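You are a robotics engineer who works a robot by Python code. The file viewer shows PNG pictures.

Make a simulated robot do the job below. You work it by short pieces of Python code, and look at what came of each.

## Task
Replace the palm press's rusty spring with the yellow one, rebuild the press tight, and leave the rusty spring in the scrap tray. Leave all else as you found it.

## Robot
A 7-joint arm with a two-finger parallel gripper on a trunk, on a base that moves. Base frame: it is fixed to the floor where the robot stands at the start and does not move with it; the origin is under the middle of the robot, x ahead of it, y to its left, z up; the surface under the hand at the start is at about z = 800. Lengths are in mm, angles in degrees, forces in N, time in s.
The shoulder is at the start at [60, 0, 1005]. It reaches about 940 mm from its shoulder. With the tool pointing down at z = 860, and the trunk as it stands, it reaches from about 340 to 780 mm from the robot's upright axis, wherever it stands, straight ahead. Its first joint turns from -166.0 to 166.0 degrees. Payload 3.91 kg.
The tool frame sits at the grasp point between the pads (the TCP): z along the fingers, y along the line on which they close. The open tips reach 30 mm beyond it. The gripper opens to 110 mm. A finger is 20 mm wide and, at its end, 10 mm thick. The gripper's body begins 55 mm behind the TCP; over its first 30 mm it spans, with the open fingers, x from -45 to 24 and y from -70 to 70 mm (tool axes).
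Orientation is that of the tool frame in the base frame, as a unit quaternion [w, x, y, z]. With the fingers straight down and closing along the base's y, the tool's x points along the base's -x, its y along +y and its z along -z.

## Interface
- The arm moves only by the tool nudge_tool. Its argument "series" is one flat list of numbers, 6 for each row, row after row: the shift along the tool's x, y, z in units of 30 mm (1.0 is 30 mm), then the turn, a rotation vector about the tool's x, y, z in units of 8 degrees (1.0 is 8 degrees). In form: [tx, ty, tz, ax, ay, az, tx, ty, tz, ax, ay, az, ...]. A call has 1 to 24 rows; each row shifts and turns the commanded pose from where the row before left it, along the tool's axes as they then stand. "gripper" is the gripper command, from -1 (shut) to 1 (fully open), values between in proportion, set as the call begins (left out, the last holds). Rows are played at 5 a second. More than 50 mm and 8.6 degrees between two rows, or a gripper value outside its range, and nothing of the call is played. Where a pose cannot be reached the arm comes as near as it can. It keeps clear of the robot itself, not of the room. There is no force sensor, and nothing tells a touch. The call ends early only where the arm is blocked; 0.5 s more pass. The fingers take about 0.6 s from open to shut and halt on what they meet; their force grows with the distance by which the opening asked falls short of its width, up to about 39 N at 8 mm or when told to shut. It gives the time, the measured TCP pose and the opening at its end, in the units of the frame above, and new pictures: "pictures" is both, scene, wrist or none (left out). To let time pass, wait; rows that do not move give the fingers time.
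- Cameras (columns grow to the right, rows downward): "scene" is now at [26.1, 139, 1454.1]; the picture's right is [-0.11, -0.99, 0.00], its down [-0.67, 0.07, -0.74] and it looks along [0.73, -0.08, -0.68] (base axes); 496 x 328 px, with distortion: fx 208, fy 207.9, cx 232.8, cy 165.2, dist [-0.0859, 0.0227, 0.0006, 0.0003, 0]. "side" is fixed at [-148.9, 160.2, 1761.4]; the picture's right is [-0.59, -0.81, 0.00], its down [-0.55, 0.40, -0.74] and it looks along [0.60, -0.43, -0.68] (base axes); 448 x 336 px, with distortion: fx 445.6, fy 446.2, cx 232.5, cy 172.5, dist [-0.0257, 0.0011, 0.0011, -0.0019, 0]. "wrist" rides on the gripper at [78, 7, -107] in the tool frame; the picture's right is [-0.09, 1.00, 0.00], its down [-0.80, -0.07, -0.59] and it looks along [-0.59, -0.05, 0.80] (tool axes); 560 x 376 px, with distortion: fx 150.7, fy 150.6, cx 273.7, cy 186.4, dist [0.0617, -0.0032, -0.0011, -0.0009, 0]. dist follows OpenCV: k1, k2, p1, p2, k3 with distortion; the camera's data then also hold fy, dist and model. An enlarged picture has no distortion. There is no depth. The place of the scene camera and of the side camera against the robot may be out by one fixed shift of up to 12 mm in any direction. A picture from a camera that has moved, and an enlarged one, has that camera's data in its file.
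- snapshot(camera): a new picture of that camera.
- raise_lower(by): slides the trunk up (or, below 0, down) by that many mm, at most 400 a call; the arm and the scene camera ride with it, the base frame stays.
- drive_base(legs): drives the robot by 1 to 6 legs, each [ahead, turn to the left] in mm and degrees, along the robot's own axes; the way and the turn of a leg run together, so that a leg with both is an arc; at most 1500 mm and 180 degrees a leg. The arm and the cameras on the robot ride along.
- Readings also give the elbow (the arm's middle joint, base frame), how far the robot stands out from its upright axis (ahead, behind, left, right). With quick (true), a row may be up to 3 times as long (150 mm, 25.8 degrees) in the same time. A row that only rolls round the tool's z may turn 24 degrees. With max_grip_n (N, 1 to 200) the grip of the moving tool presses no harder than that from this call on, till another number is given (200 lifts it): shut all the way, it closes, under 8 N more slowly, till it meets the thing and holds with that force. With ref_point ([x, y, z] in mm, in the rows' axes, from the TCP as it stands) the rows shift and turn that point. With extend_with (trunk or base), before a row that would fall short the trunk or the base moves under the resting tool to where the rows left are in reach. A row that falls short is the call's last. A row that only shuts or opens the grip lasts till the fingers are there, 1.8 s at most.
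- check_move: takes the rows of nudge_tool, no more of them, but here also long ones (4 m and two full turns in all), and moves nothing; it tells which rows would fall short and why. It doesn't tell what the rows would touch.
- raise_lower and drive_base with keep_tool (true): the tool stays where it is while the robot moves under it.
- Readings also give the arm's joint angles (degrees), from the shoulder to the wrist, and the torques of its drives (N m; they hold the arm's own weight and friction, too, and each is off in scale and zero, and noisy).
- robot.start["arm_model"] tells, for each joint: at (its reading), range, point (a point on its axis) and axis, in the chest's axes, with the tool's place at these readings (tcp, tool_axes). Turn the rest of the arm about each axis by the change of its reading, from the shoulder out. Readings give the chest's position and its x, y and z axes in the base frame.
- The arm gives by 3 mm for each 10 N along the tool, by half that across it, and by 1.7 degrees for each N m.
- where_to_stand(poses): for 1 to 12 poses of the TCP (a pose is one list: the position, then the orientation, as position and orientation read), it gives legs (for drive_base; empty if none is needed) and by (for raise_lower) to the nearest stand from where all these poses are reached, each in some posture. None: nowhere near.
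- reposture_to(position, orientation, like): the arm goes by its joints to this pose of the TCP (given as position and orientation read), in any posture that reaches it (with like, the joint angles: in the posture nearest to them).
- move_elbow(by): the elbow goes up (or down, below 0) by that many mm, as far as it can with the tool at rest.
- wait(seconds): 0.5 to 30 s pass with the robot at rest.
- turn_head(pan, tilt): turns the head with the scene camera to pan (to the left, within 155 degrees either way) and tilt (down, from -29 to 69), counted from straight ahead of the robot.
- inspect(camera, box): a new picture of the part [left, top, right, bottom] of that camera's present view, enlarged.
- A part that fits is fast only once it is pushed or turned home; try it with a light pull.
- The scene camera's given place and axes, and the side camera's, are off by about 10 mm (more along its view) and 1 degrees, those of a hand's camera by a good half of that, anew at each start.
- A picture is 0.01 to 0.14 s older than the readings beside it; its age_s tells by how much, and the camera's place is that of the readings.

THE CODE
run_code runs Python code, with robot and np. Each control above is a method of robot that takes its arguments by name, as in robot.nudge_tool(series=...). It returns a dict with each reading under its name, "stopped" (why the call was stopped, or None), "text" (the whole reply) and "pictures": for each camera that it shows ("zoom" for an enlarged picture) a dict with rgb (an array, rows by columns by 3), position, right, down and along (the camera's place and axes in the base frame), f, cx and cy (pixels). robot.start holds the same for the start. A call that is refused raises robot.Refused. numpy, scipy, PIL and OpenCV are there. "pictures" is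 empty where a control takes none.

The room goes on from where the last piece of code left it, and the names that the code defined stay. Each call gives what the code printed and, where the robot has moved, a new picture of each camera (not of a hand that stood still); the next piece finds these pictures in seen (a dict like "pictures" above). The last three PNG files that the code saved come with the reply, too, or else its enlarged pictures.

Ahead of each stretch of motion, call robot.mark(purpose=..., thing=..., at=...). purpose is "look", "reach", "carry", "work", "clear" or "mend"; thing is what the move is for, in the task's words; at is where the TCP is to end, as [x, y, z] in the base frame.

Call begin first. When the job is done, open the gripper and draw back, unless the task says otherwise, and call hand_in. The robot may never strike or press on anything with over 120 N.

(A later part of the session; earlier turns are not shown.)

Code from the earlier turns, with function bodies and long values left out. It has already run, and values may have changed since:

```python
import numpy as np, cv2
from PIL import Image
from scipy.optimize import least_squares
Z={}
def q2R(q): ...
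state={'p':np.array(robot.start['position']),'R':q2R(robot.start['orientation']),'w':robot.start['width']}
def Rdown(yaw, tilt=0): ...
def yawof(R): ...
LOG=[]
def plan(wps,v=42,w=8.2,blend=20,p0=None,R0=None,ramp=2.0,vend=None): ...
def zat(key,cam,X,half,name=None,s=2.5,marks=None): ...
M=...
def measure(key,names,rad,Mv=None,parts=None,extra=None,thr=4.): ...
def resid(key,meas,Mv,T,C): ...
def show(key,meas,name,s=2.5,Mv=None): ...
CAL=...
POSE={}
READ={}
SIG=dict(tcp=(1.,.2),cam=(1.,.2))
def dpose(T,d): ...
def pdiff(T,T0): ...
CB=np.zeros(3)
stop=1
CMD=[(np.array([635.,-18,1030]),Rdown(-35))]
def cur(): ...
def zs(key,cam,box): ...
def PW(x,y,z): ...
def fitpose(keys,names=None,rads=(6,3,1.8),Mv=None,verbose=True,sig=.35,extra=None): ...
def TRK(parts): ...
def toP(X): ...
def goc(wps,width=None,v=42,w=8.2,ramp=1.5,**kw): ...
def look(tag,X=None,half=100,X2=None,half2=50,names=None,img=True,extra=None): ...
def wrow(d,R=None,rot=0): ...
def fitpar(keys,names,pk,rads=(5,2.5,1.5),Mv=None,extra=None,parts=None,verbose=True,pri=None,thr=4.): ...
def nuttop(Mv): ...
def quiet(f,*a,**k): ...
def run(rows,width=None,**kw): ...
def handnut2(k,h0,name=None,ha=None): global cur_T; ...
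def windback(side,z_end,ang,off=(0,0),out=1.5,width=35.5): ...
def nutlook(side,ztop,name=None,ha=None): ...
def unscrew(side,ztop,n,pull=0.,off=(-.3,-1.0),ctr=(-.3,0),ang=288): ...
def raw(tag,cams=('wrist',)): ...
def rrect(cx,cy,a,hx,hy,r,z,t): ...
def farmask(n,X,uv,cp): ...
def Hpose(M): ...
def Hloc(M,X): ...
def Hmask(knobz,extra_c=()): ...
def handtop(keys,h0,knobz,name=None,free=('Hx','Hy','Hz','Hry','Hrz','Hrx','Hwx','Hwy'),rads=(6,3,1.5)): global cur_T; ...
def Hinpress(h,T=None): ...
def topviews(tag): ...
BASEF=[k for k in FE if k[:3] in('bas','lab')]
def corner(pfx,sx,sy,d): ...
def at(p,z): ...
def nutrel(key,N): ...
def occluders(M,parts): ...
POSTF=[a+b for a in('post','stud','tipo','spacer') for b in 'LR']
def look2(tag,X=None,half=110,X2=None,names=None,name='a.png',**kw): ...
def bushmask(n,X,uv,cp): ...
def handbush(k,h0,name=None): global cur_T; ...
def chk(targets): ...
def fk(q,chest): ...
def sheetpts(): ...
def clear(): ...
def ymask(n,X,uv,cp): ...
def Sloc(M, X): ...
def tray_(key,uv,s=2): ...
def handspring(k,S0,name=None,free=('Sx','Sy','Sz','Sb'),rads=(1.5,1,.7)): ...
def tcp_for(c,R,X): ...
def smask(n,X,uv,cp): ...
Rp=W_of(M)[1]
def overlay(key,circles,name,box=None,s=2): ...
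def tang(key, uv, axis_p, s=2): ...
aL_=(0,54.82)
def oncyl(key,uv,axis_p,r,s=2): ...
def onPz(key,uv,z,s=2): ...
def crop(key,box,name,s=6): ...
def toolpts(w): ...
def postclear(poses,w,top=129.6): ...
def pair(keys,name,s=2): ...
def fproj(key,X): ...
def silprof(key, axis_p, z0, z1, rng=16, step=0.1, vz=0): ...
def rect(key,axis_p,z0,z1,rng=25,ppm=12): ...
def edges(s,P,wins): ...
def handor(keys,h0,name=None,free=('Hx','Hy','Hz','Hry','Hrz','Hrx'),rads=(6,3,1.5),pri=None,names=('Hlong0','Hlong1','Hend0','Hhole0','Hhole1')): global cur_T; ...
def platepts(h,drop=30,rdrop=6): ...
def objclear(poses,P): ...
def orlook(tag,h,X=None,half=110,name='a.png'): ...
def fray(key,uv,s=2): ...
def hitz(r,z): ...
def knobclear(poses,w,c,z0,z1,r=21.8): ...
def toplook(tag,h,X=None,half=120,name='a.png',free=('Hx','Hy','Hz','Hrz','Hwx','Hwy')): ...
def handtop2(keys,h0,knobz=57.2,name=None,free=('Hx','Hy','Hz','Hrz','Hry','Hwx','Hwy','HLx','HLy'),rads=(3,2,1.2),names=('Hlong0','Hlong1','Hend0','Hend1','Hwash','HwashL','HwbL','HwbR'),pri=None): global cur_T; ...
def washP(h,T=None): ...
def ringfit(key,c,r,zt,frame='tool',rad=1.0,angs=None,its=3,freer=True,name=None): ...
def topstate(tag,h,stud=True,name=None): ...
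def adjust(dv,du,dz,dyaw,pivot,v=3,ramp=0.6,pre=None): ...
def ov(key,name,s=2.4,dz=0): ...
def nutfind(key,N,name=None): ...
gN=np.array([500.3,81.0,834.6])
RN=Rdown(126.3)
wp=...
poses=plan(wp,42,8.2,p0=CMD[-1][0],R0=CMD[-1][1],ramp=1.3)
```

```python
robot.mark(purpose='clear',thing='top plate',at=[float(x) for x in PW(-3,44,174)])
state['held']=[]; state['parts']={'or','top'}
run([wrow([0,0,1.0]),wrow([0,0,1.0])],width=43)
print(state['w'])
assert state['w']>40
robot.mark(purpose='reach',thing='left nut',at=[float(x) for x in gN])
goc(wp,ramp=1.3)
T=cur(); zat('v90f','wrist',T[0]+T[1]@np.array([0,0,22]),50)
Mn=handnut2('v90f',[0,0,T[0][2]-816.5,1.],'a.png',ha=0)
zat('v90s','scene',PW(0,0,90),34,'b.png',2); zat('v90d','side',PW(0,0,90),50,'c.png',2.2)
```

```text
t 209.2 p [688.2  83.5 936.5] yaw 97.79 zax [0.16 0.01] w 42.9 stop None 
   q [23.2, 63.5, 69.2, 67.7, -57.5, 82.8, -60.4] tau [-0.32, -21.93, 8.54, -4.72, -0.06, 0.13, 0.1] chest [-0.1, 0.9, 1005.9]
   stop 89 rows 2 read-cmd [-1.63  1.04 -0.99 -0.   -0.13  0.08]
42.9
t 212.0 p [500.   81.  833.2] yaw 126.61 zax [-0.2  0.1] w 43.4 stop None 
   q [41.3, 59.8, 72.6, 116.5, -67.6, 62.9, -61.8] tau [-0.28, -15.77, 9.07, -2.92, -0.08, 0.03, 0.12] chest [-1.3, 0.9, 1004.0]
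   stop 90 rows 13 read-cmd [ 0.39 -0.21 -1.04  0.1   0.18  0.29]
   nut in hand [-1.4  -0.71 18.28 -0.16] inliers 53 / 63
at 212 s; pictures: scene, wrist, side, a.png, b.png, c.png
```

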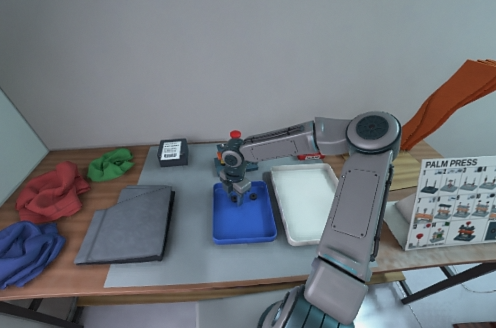

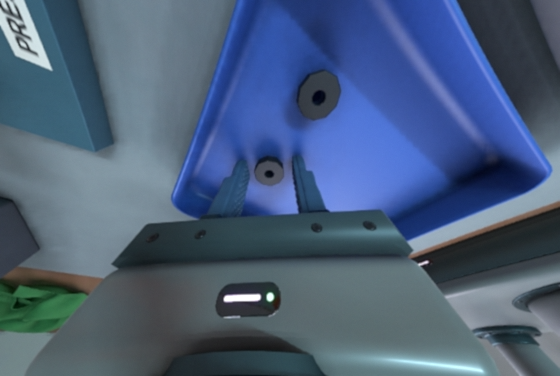

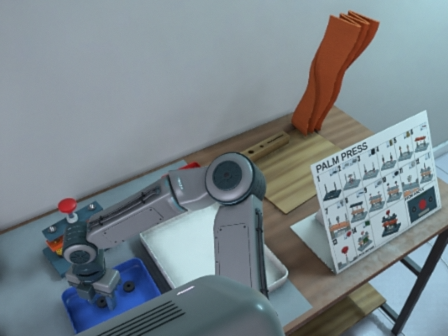

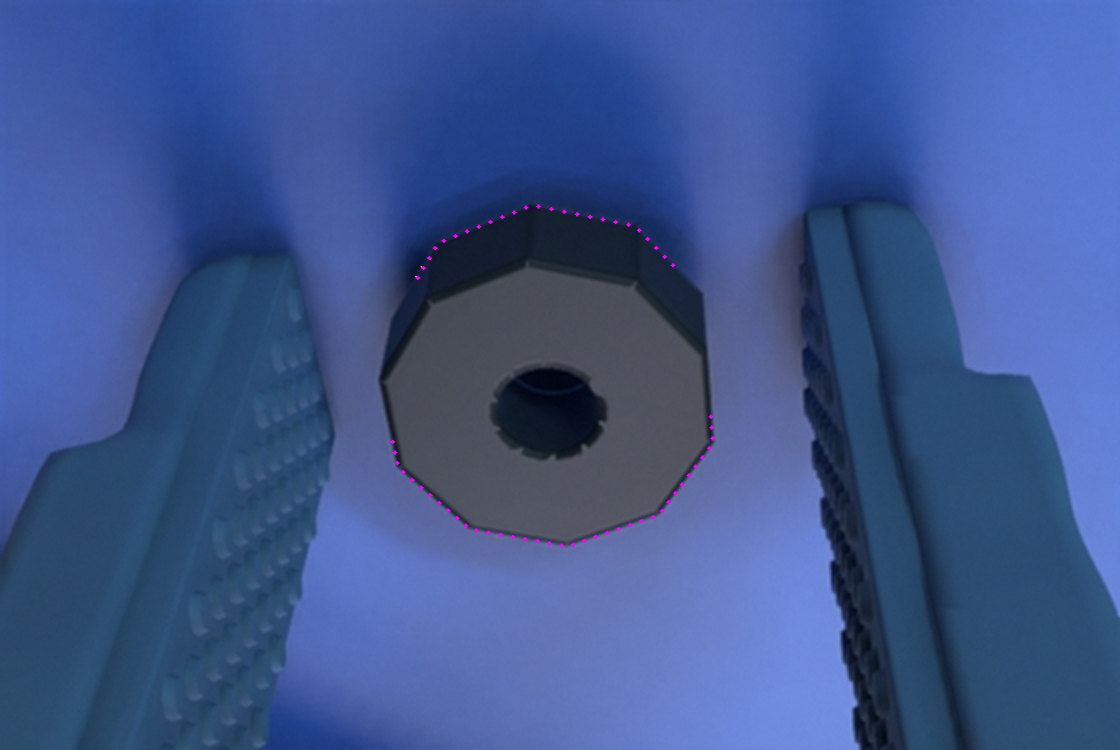

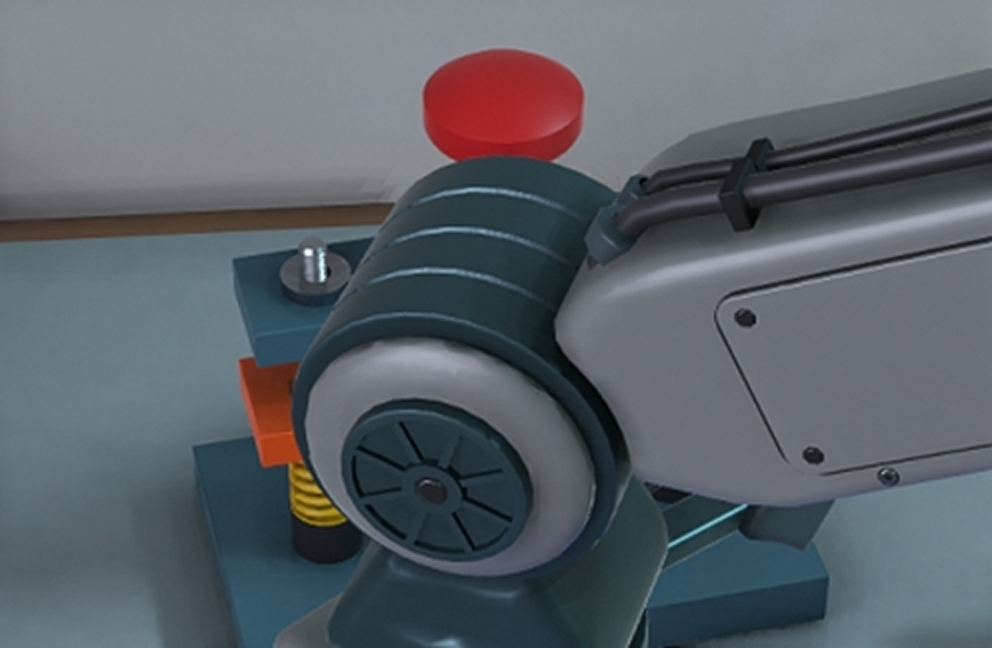

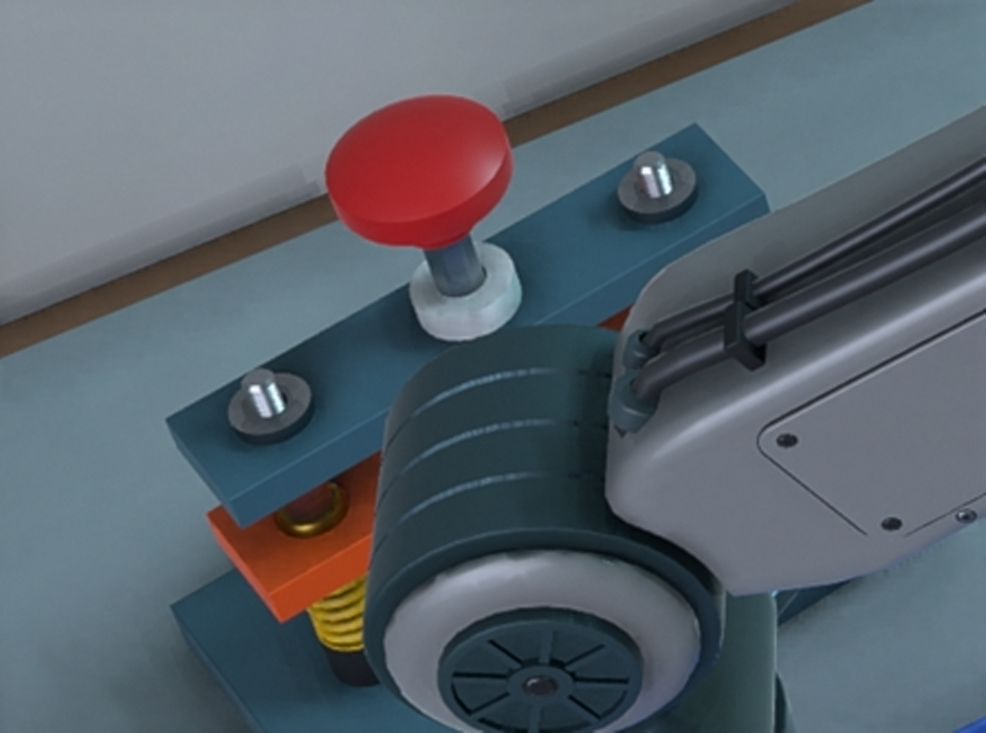

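```python
run([[-1.4/30,-0.5/30,0,0,0,0]],show=False)
run([[0]*6],width=0,max_grip_n=200)
T=cur(); zat('v92f','wrist',T[0]+T[1]@np.array([0,0,22]),50)
Mn=handnut2('v92f',[0,0,18.2,1.],'a.png',ha=0)
hN=np.array([Mn['hx'],Mn['hy'],Mn['hz']])
R151=Rdown(151); hovN=PW(0,54.82,148.5)-R151@hN
c0=CMD[-1][0].copy()
wp=[(c0+[0,0,30],None,22),(PW(-150,56,110),Rdown(135),42),(PW(-70,58,172),Rdown(147),42),(hovN+Rp@np.array([-8,0,5]),R151,30),(hovN,R151,6)]
poses=plan(wp,42,8.2,p0=CMD[-1][0],R0=CMD[-1][1],ramp=1.5); print(len(poses),postclear(poses,27))
print(knobclear(poses,27,PW(0,0,0),PW(0,0,150)[2],PW(0,0,172)[2])); print([toP(p).round(0).tolist() for p,R in poses])
```

```text
stop 91 rows 1 read-cmd [-0.3  -0.42  0.5   0.13  0.13  0.33]
t 213.2 p [500.1  81.6 834.6] yaw 126.61 zax [-0.2  0.1] w 26.2 stop None 
   q [41.2, 59.7, 72.6, 116.6, -67.7, 62.8, -61.5] tau [-0.24, -15.19, 8.96, -3.4, -0.12, 0.03, 0.06] chest [-1.3, 0.9, 1004.0]
   stop 92 rows 1 read-cmd [-0.24 -0.31  0.46  0.13  0.12  0.34]
   nut in hand [-0.27 -0.26 18.12 -1.08] inliers 50 / 54
11 [(109.7, 811), (109.3, 831), (96.0, 858), (83.7, 887), (76.4, 912), (52.9, 935), (30.8, 945), (13.2, 945), (11.8, 943), (11.6, 941), (11.6, 940)]
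[103.2, 99.4, 77.5, 52.3, 55.5, 65.1, 42.1, 18.7, 4.2, 0.8, 0.0]
[[-188.0, 52.0, 38.0], [-185.0, 52.0, 58.0], [-169.0, 54.0, 85.0], [-143.0, 56.0, 114.0], [-112.0, 57.0, 139.0], [-81.0, 58.0, 162.0], [-52.0, 57.0, 172.0], [-24.0, 55.0, 172.0], [-7.0, 55.0, 170.0], [-2.0, 54.0, 168.0], [0.0, 54.0, 167.0]]
at 213 s; pictures: scene, wrist, side, a.png
```

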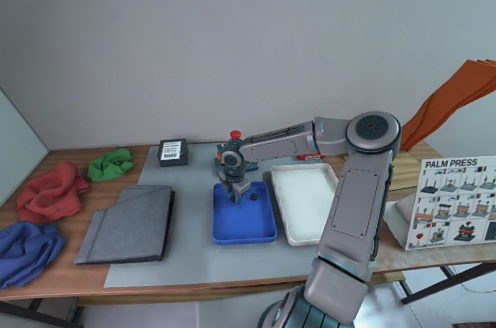

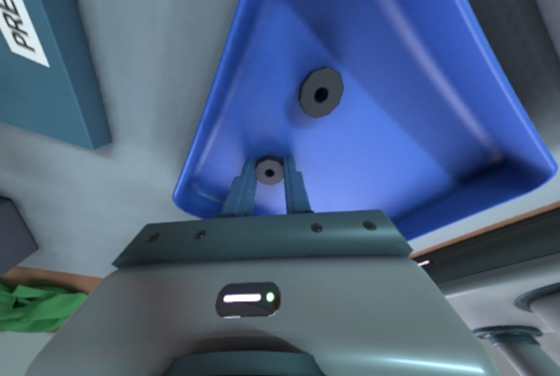

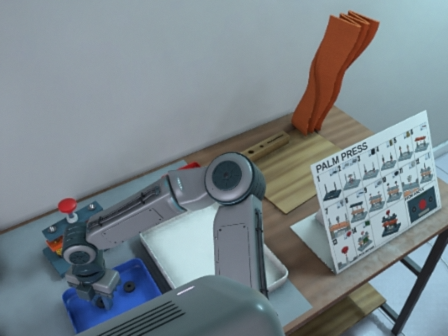

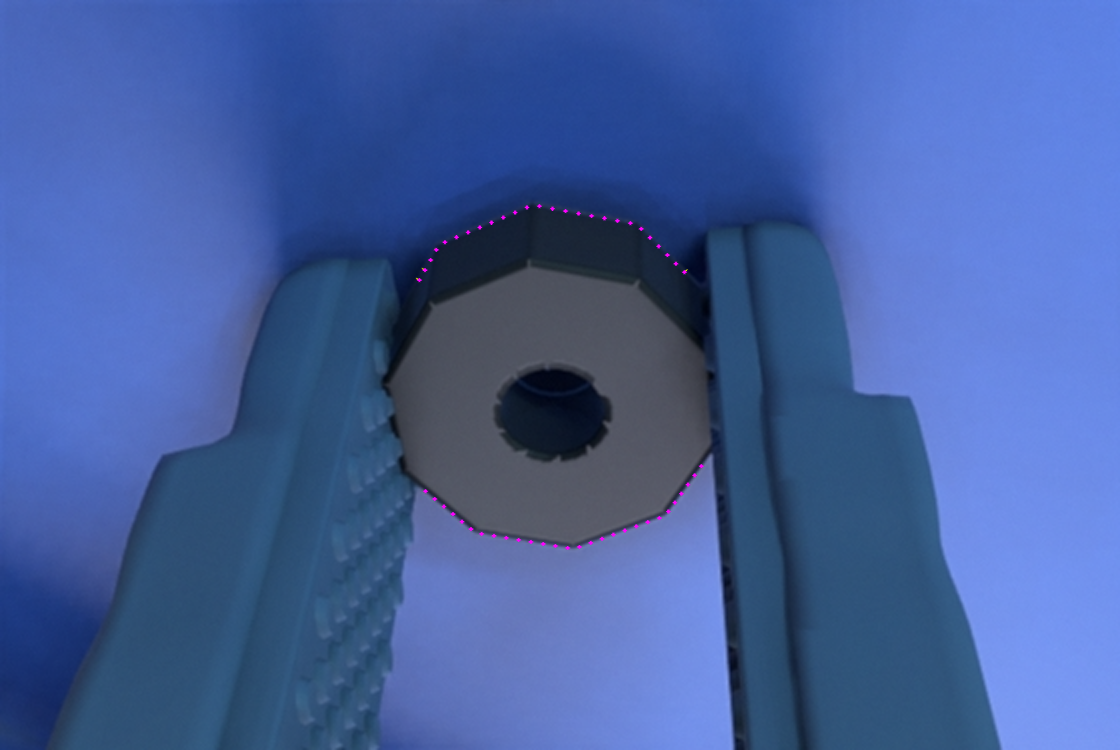

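```python
state['held']=[((-16,16),(-15,15),(17,33))]
robot.mark(purpose='carry',thing='left nut',at=[float(x) for x in PW(0,54.82,139)-R151@hN])
goc(wp,ramp=1.5)
me=look('v93',PW(0,20,90),120)
Mn=handnut2('v93f',list(hN)+[1.],'b.png',ha=-1); print('nut top',nuttop(Mn).round(2))
zat('v93s','scene',PW(0,54.8,130),20); zat('v93d','side',PW(0,54.8,130),24); pair(['v93s','v93d'],'c.png',1.6)
```

```text
t 215.9 p [686.2 109.5 968.5] yaw 151.04 zax [ 0.08 -0.14] w 26.2 stop None 
   q [21.2, 65.0, 76.9, 64.6, -62.1, 89.9, -110.7] tau [-0.47, -22.0, 8.57, -3.74, -0.17, -0.02, 0.1] chest [-2.0, 0.1, 1005.6]
   stop 93 rows 11 read-cmd [-0.35  1.46 -1.32 -0.23 -0.06  0.05]
fit [685.24 109.4  969.22] inpress [ -0.81  55.76 165.97] yaw 150.79 zax [ 0.53 -0.34] | med 0.61 n 188 sd [0.1  0.17 0.16 0.09 0.07 0.05]
    -tcp [-0.96 -0.1   0.72 -0.2  -0.45 -0.25] -cam [-0.14 -0.47  0.5  -0.02 -0.5  -0.27] -cmd [-1.03  1.19 -0.65 -0.34 -0.53 -0.21]
   nut in hand [ 0.05 -0.25 17.85 -1.48] inliers 42 / 56
nut top [ -0.47  55.81 148.12]
at 216 s; pictures: scene, wrist, side, a.png, b.png, c.png
```

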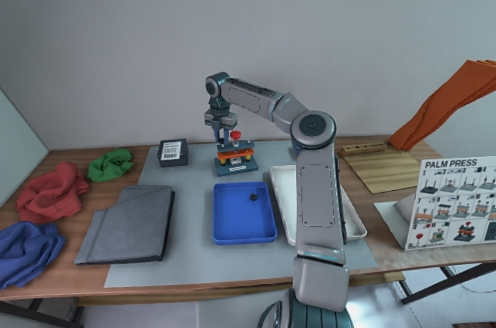

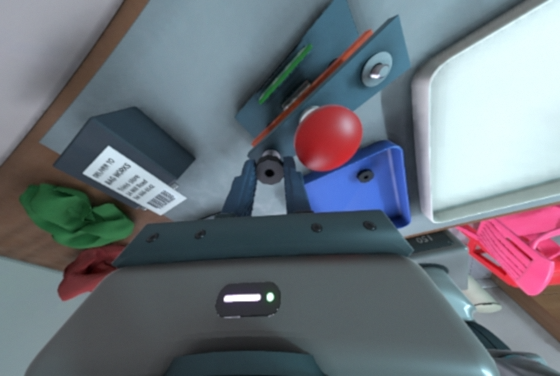

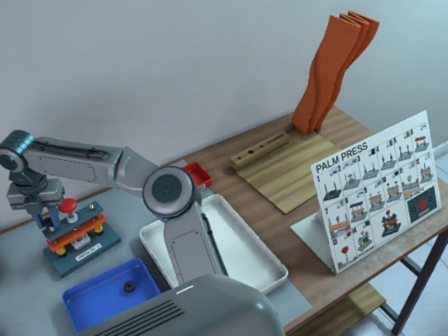

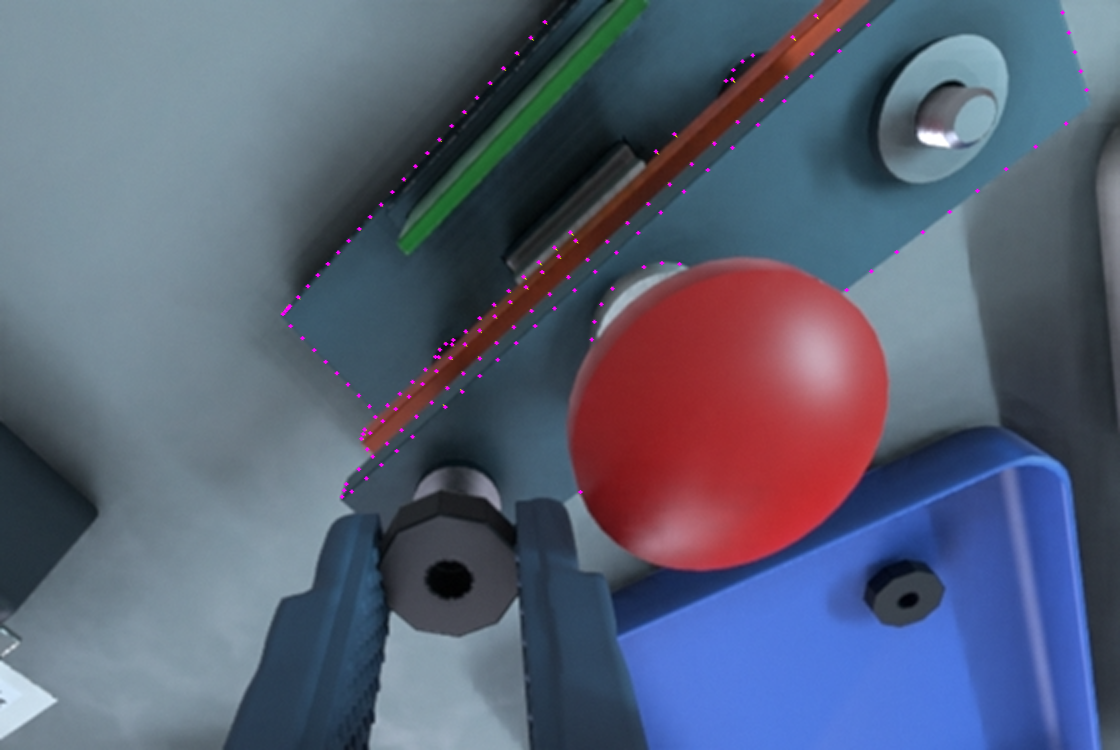

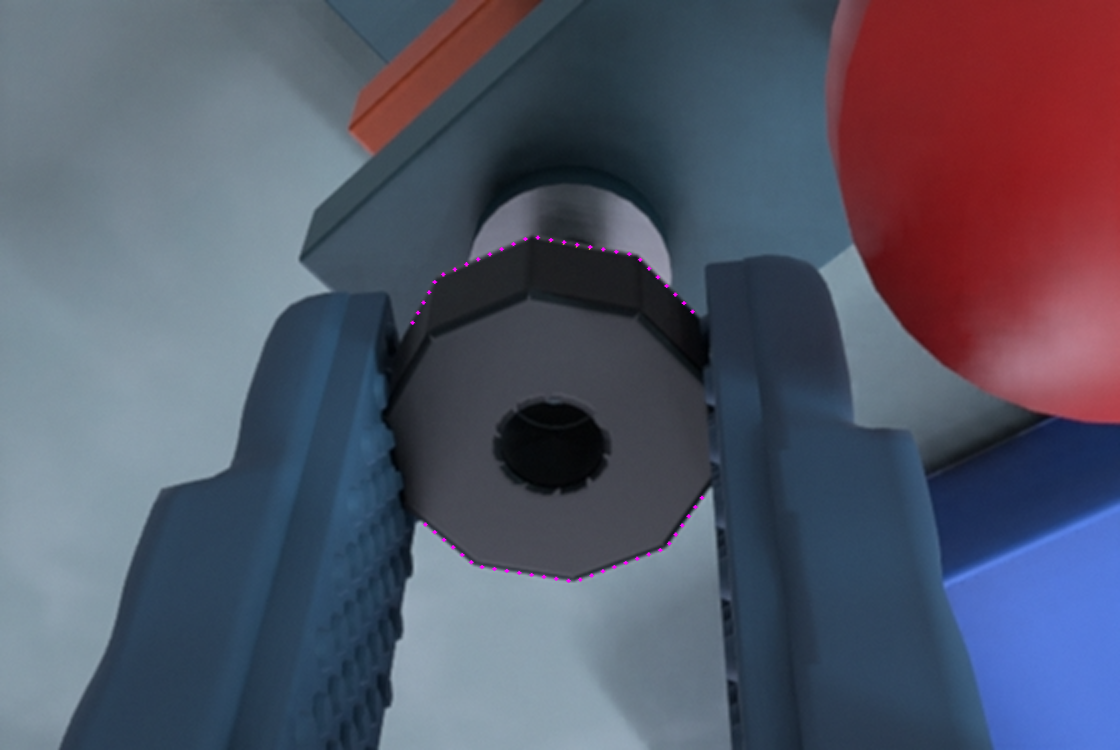

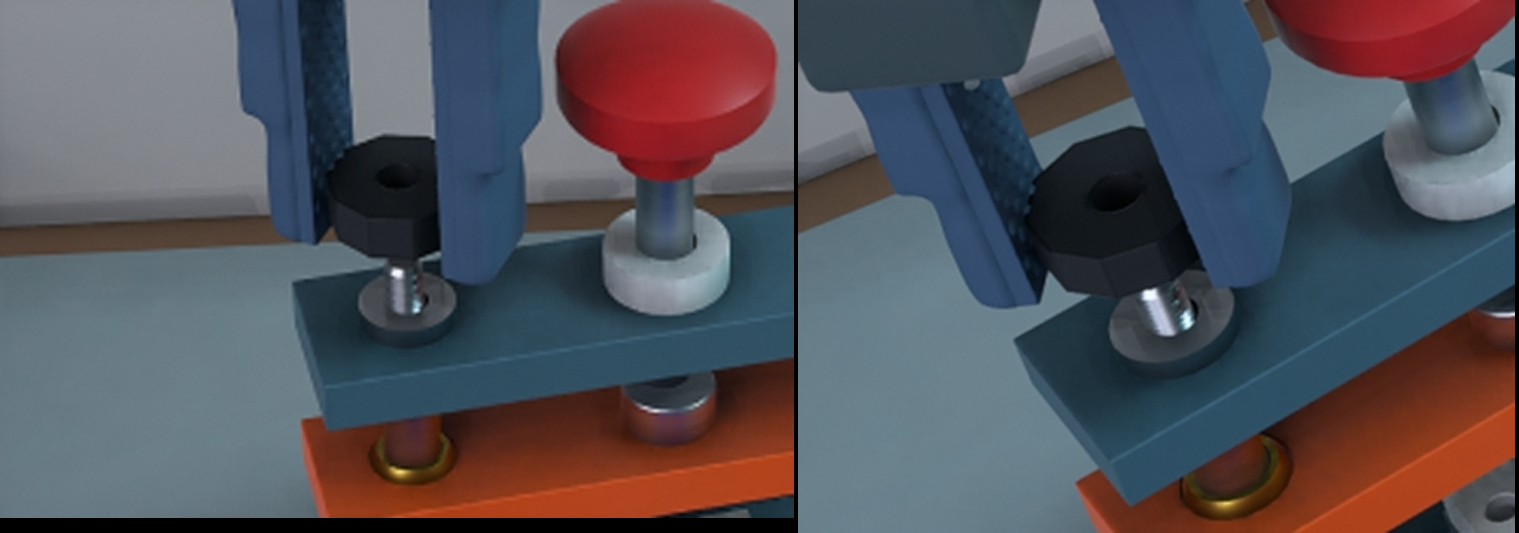

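```python
print(BASEF,POSTF); print(TRK({'or','top'}))
def jointfit(keysets,pk,names,rads=(4,2.5,1.5),pri=None):
    global M
    Mv=dict(M); sts=[Z[ks[0]]['stop'] for ks in keysets]
    for rad in rads:
        me={k:measure(k,names,rad*Z[k]['f']/450,Mv) for ks in keysets for k in ks}; T0={s:POSE[s] for s in sts}; x0=np.array([Mv[k] for k in pk],float)
        def res(x):
            Mx=dict(Mv,**dict(zip(pk,x[:len(pk)]))); r=[[(Mx[k]-m)/s for k,(m,s) in (pri or {}).items()]]
            for i,(st_,ks) in enumerate(zip(sts,keysets)):
                T=dpose(T0[st_],x[len(pk)+6*i:len(pk)+6*i+6]); a=np.concatenate([resid(k,me[k],Mx,T,CAL) for k in ks])/.35; c=max(1.5,rad/2)
                r.append(np.sign(a)*np.sqrt(c*c*np.log1p(a*a/c/c))*.5)
                for kind in('tcp','cam'):
                    d=pdiff(T,READ[st_][kind])
                    if kind=='cam': d[:3]-=T[1]@CB
                    r.append(d/np.repeat(SIG[kind],3))
            return np.concatenate(r)
        s=least_squares(res,np.r_[x0,np.zeros(6*len(sts))],method='lm'); Mv.update(zip(pk,s.x))
        for i,st_ in enumerate(sts): POSE[st_]=dpose(T0[st_],s.x[len(pk)+6*i:len(pk)+6*i+6])
    sd=np.sqrt(np.diag(np.linalg.pinv(s.jac.T@s.jac)))
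    a=np.concatenate([resid(k,me[k],Mv,POSE[Z[k]['stop']],CAL) for k in me])
    print(' '.join(f'{k}={Mv[k]:.2f}({e:.2f})' for k,e in zip(pk,sd)),'med %.2f n %d'%(np.median(np.abs(a)),len(a)))
    for st_ in sts: T=POSE[st_]; print(' stop',st_,toP(T[0]).round(2),'yaw %.2f'%yawof(T[1]),'-tcp',pdiff(T,READ[st_]['tcp']).round(2),'-cam',pdiff(T,READ[st_]['cam']).round(2))
    return Mv,me
zat('v93g','wrist',PW(0,-45,70),75)
NM=sorted(set(TRK({'or','top'})+['tipoR','studR']))
pri={k:(0,.8) for k in('tx','ty','ox','oy')}; pri.update(ta=(0,.4),oa=(0,.4))
Mv,me=jointfit([['v93','v93f','v93g']],['tx','ty','ta','ox','oy','oa'],NM,pri=pri)
show('v93',me['v93'],'a.png',2,Mv); show('v93g',me['v93g'],'b.png',2,Mv)
print('nut top',nuttop(Mn).round(2))
def nutbore(key,z):
    pass
img=np.hstack([rect(k,aL_,112,160,25,12) for k in('v93s','v93d')]); Image.fromarray(img).save('c.png')
for k in('v93s','v93d'):
    s,P=silprof(k,aL_,120,123); print(k,'stud',edges(s,P,[(-6,-2.5),(2.5,6)]))
```

```text
['base1', 'base3', 'base5', 'base7', 'base8', 'base9', 'base10', 'base11', 'lab0', 'lab1', 'lab2', 'lab3'] ['postL', 'postR', 'studL', 'studR', 'tipoL', 'tipoR', 'spacerL', 'spacerR']
['base1', 'base3', 'base5', 'base7', 'base8', 'base9', 'base10', 'base11', 'lab0', 'lab1', 'lab2', 'lab3', 'spacerL', 'spacerR', 'top0', 'top1', 'top2', 'top3', 'top4', 'top5', 'top6', 'top7', 'top8', 'top9', 'top10', 'top11', 'bush0', 'or0', 'or1', 'or2', 'or3', 'or4', 'or5', 'or6', 'or7', 'or8', 'or9', 'or10', 'or11']
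tx=0.28(0.07) ty=-0.59(0.05) ta=-0.12(0.07) ox=-0.78(0.06) oy=-0.24(0.17) oa=-0.31(0.07) med 0.36 n 415
 stop 93 [ -0.43  55.   166.27] yaw 150.77 -tcp [-0.49 -0.81  1.03 -0.03 -0.19 -0.27] -cam [ 0.33 -1.18  0.81  0.15 -0.25 -0.28]
nut top [ -0.16  55.11 148.43]
v93s stud [-3.0, 2.6]
v93d stud [-4.0, 2.6]
at 216 s; pictures: a.png, b.png, c.png
```

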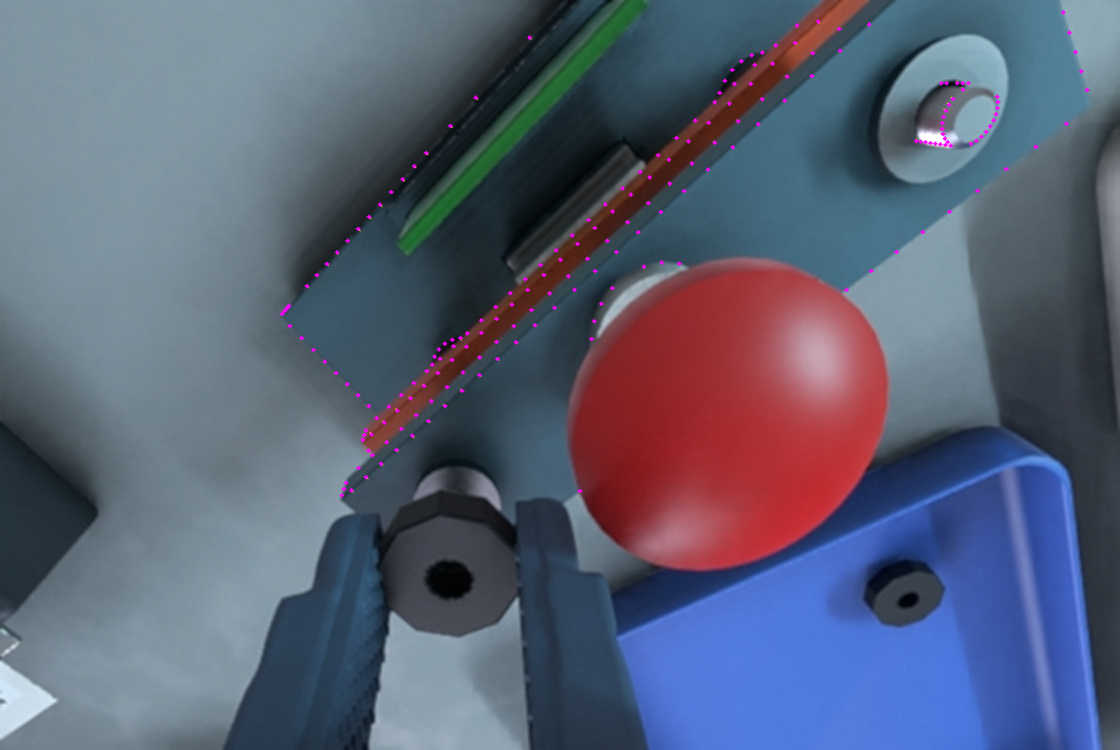

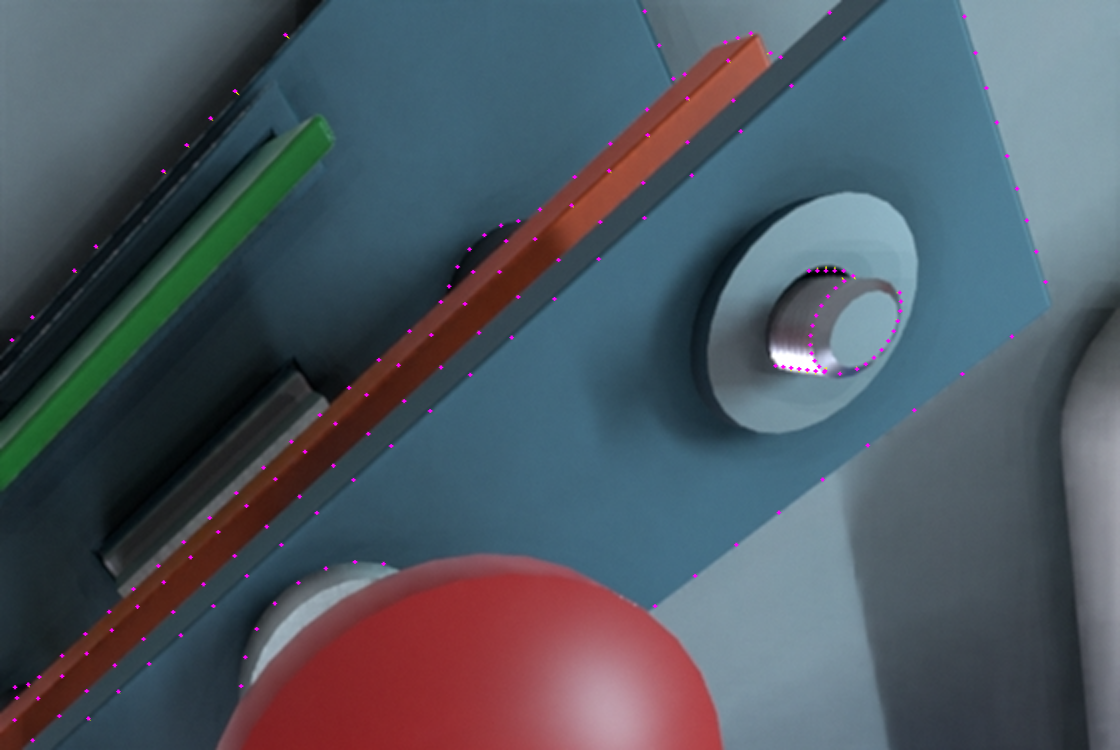

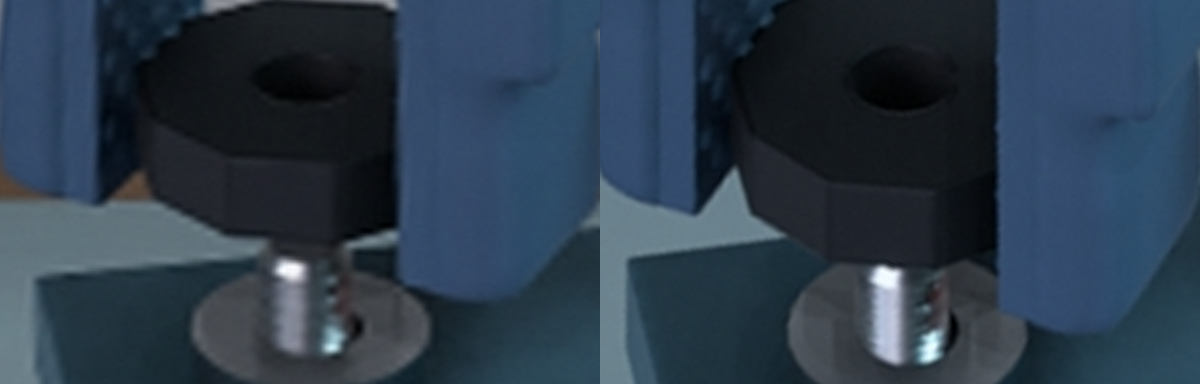

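```python
for k in('tx','ty','ta','ox','oy','oa'): M[k]=Mv[k]
adjust(0.15,-0.25,-11.0,0,hN,v=2.8,ramp=0.8)
def nlook(side,ha=None,name='b.png',h0=None):
    tag='n%d'%stop
    zat(tag,'wrist',PW(0,side*10,90),120); T=cur(); zat(tag+'f','wrist',T[0]+T[1]@np.array([0,0,24]),50)
    quiet(fitpose,[tag,tag+'f'],names=TRK({'or','top'}))
    if h0 is None: h0=[0,0,18.,2.]
    Mv=quiet(handnut2,tag+'f',h0,name,ha); X=nuttop(Mv); e=pdiff(cur(),CMD[-1]); r=state['r']; er=pdiff((state['p'],state['R']),CMD[-1])
    print('stop',stop,'t',r['clock'],'yaw %.1f (cmd %.1f read %.1f)'%(yawof(cur()[1]),yawof(CMD[-1][1]),yawof(state['R'])),'tcpz %.2f'%toP(cur()[0])[2],'nut',X.round(2),'hand',np.round([Mv[k] for k in('hx','hy','hz','ha')],2))
    print('     fit-cmd',e.round(2),'read-cmd',er.round(2),'w',r['width'],'q7',r['joint angles'][6],'tau',r['joint torques'])
    return Mv,X
Mn,X=nlook(1,-1.4)
zat('v94s','scene',PW(0,54.8,130),20); zat('v94d','side',PW(0,54.8,130),24); pair(['v94s','v94d'],'c.png',1.6)
```

```text
t 217.2 p [685.8 109.3 957.3] yaw 151.04 zax [ 0.08 -0.14] w 26.1 stop None 
   q [21.5, 65.5, 76.3, 65.8, -62.4, 88.7, -110.2] tau [0.39, -21.45, 8.9, -4.0, -0.11, 0.03, 0.08] chest [-2.0, 0.1, 1005.6]
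   stop 94 rows 5 read-cmd [-0.58  1.57 -1.04 -0.12 -0.01  0.07]
stop 94 t 217.2 yaw 150.8 (cmd 151.0 read 151.0) tcpz 155.55 nut [ -0.84  54.9  137.77] hand [-0.08 -0.27 17.78 -3.27]
     fit-cmd [-1.27  0.37 -0.07 -0.23 -0.25 -0.24] read-cmd [-0.65  1.32 -1.57 -0.14 -0.08  0.04] w 26.1 q7 -110.2 tau [0.39, -21.45, 8.9, -4.0, -0.11, 0.03, 0.08]
at 217 s; pictures: scene, wrist, side, b.png, c.png
```

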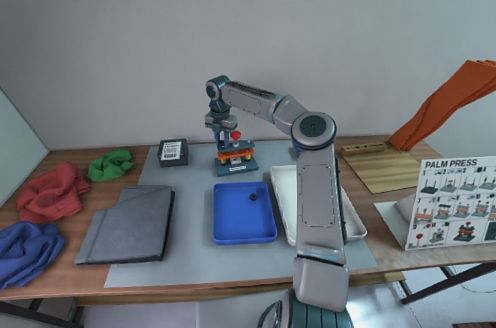

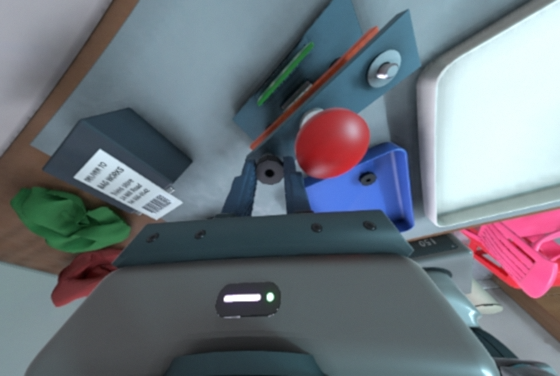

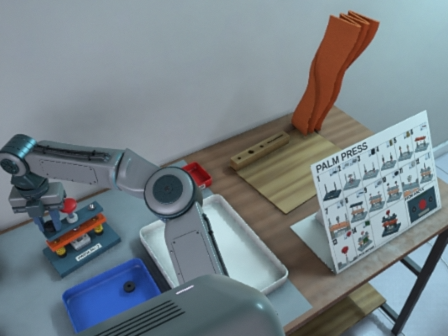

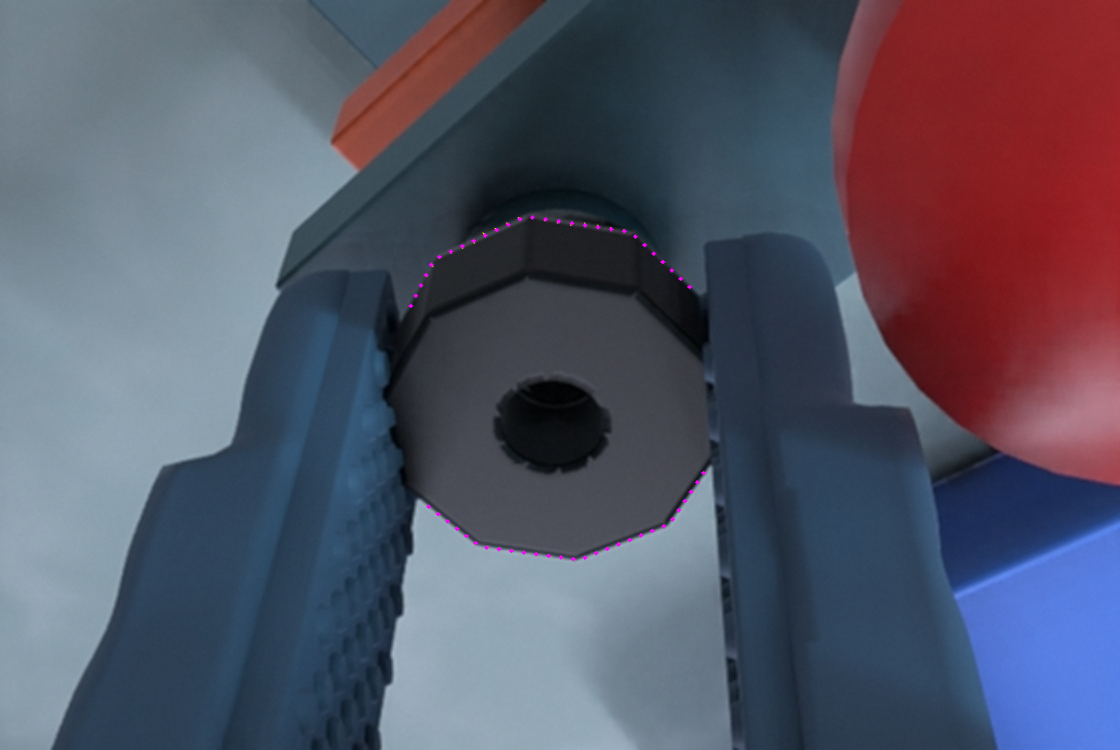

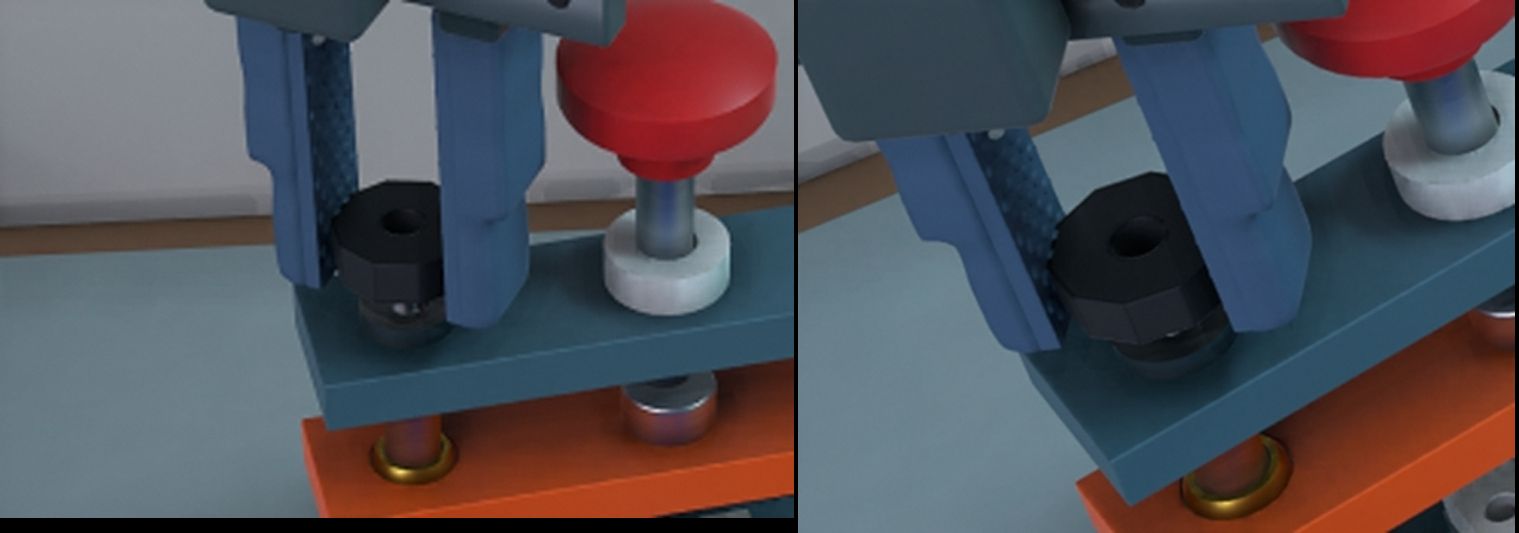

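```python
robot.mark(purpose='work',thing='left nut',at=[float(x) for x in PW(0,54.82,150.5)])
adjust(0.5,-0.1,-2.2,0,hN,v=2.2,ramp=0.3)
Mn,X=nlook(1,-1.4)
```

```text
t 217.9 p [686.4 108.4 957.4] yaw 151.04 zax [-0.06 -0.22] w 26.1 stop None 
   q [21.4, 65.7, 76.2, 65.6, -62.3, 88.7, -110.3] tau [0.64, -22.23, 8.65, -4.13, -0.51, -0.56, 0.13] chest [-2.4, 0.1, 1005.7]
   stop 95 rows 2 read-cmd [-1.05  0.91  0.71 -0.26  0.07  0.04]
stop 95 t 217.9 yaw 150.8 (cmd 151.0 read 151.0) tcpz 154.53 nut [ -0.62  54.92 137.32] hand [ 0.37 -0.2  17.21 -2.3 ]
     fit-cmd [-1.89  0.72  1.11 -0.21 -0.12 -0.22] read-cmd [-0.56  0.46  0.73 -0.22  0.06  0.04] w 26.1 q7 -110.3 tau [0.64, -22.23, 8.65, -4.13, -0.51, -0.56, 0.13]
at 218 s; pictures: scene, wrist, side, b.png
```

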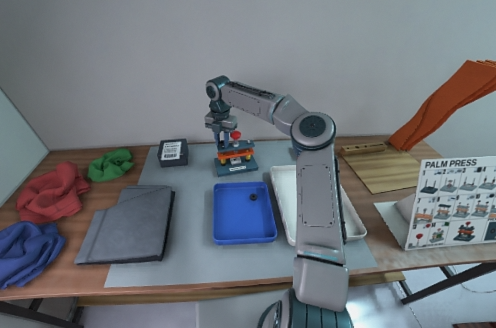

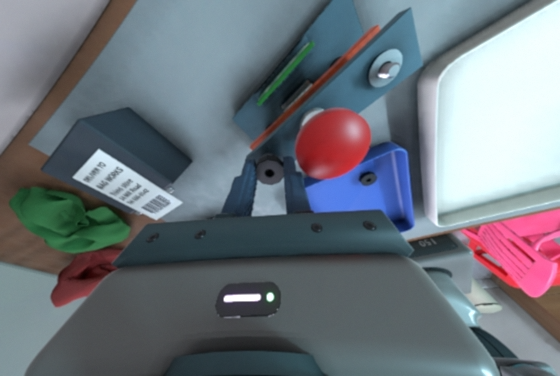

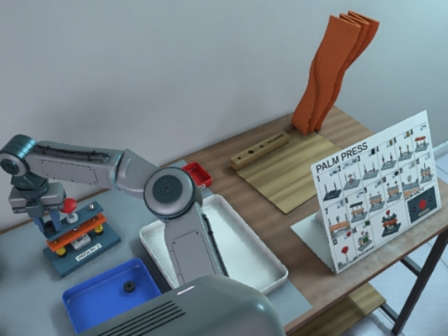

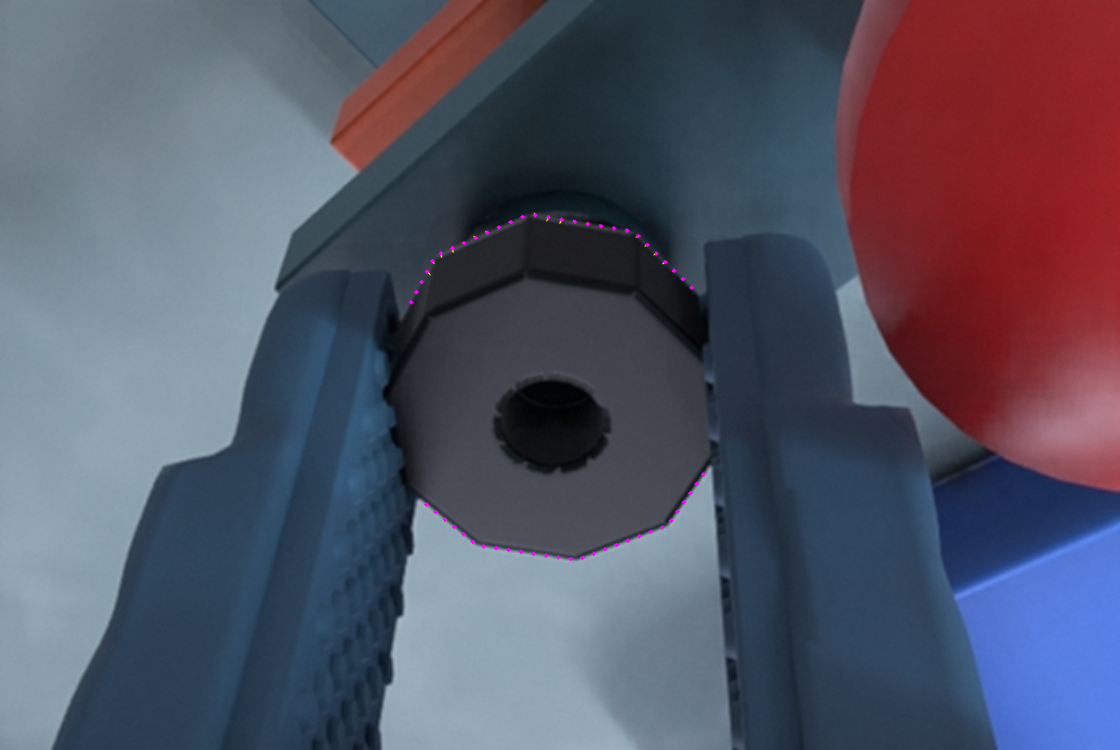

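```python
def stroke_rows(ang,dz0,dz1,side,ctr=(0,0),hx=0.,first=(8,),last=(8,),zero=True):
    s=np.sign(ang); mid=abs(ang)-sum(last)-sum(first); n=int(np.ceil(mid/23.9)); ref=[round(float(hx),2),0,0]
    d=PW(ctr[0],side*M['pd']+ctr[1],0)-(CMD[-1][0]+CMD[-1][1]@ref); d[2]=dz0
    rows=([np.zeros(6)] if zero else [])+[wrow(d,rot=s*first[0])]+[wrow([0,0,0],rot=s*a) for a in first[1:]]+[np.array([0,0,0,0,0,-s*mid/n/8])]*n+[wrow([0,0,dz1/len(last)],rot=s*a) for a in last]
    return rows,ref
rows,ref=stroke_rows(-288,-1.0,-0.8,1,(0.3,-0.3),0.,zero=False)
print(toP(CMD[-1][0]).round(2)); print(robot.check_move(series=[round(float(x),5) for x in np.ravel(rows)])['text'])
print(state['r']["joints allow a turn about the tool's z of"])
```

```text
[  0.72  54.1  153.42]
every row is in reach
[310.0, -60.0]
at 218 s; pictures: scene, wrist, side
```

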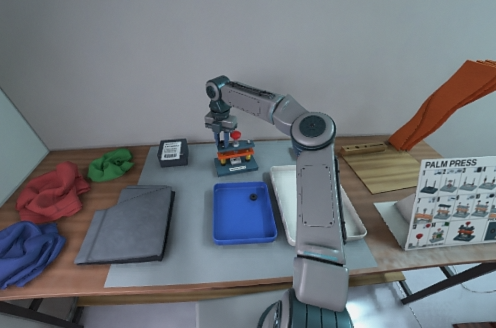

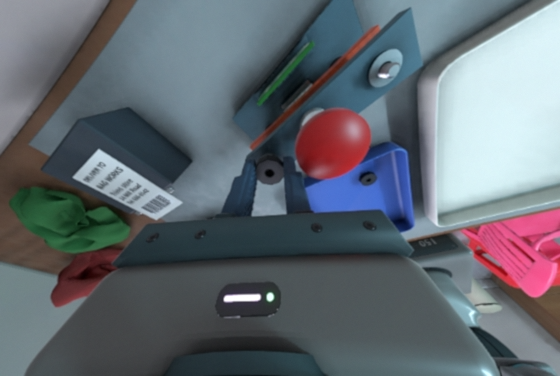

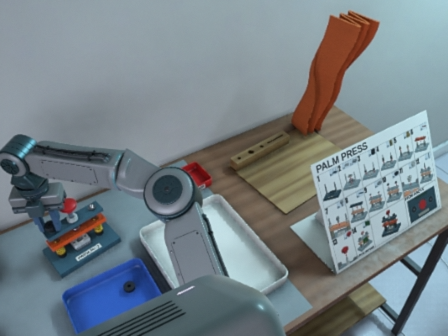

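```python
run(rows)
Mn,X=nlook(1,-1.4)
me=look('v96',PW(0,10,90),120); 
zat('v96s','scene',PW(0,54.8,130),20); zat('v96d','side',PW(0,54.8,130),24); pair(['v96s','v96d'],'c.png',1.6)
```

```text
t 221.2 p [684.6 108.5 955.8] yaw -137.18 zax [ 0.15 -0.06] w 26.0 stop None 
   q [5.3, 47.5, 29.2, 66.0, -22.4, 71.6, 159.9] tau [-1.63, -20.32, 4.76, -7.62, 0.17, -0.69, 0.11] chest [-0.3, -0.6, 1005.4]
   stop 96 rows 14 read-cmd [-1.28  0.86  1.5  -0.11 -0.2  -0.22]
stop 96 t 221.2 yaw -137.3 (cmd -137.0 read -137.2) tcpz 153.24 nut [ -0.33  56.16 136.32] hand [ 0.63 -0.11 16.92 -2.43]
     fit-cmd [-1.29  1.26  1.63 -0.74 -0.3  -0.29] read-cmd [-1.89  0.19  0.93 -0.06 -0.15 -0.18] w 26.0 q7 159.9 tau [-1.63, -20.32, 4.76, -7.62, 0.17, -0.69, 0.11]
fit [685.6  107.67 957.29] inpress [ -0.66  54.   154.03] yaw -137.52 zax [ 0.32 -0.07] | med 0.35 n 350 sd [0.08 0.07 0.17 0.04 0.04 0.03]
    -tcp [ 1.   -0.83  1.49 -0.01 -0.17 -0.33] -cam [-0.12 -1.94  0.22  0.07 -0.08 -0.27] -cmd [-0.89 -0.64  2.41 -0.07 -0.32 -0.52]
at 221 s; pictures: scene, wrist, side, a.png, b.png, c.png
```

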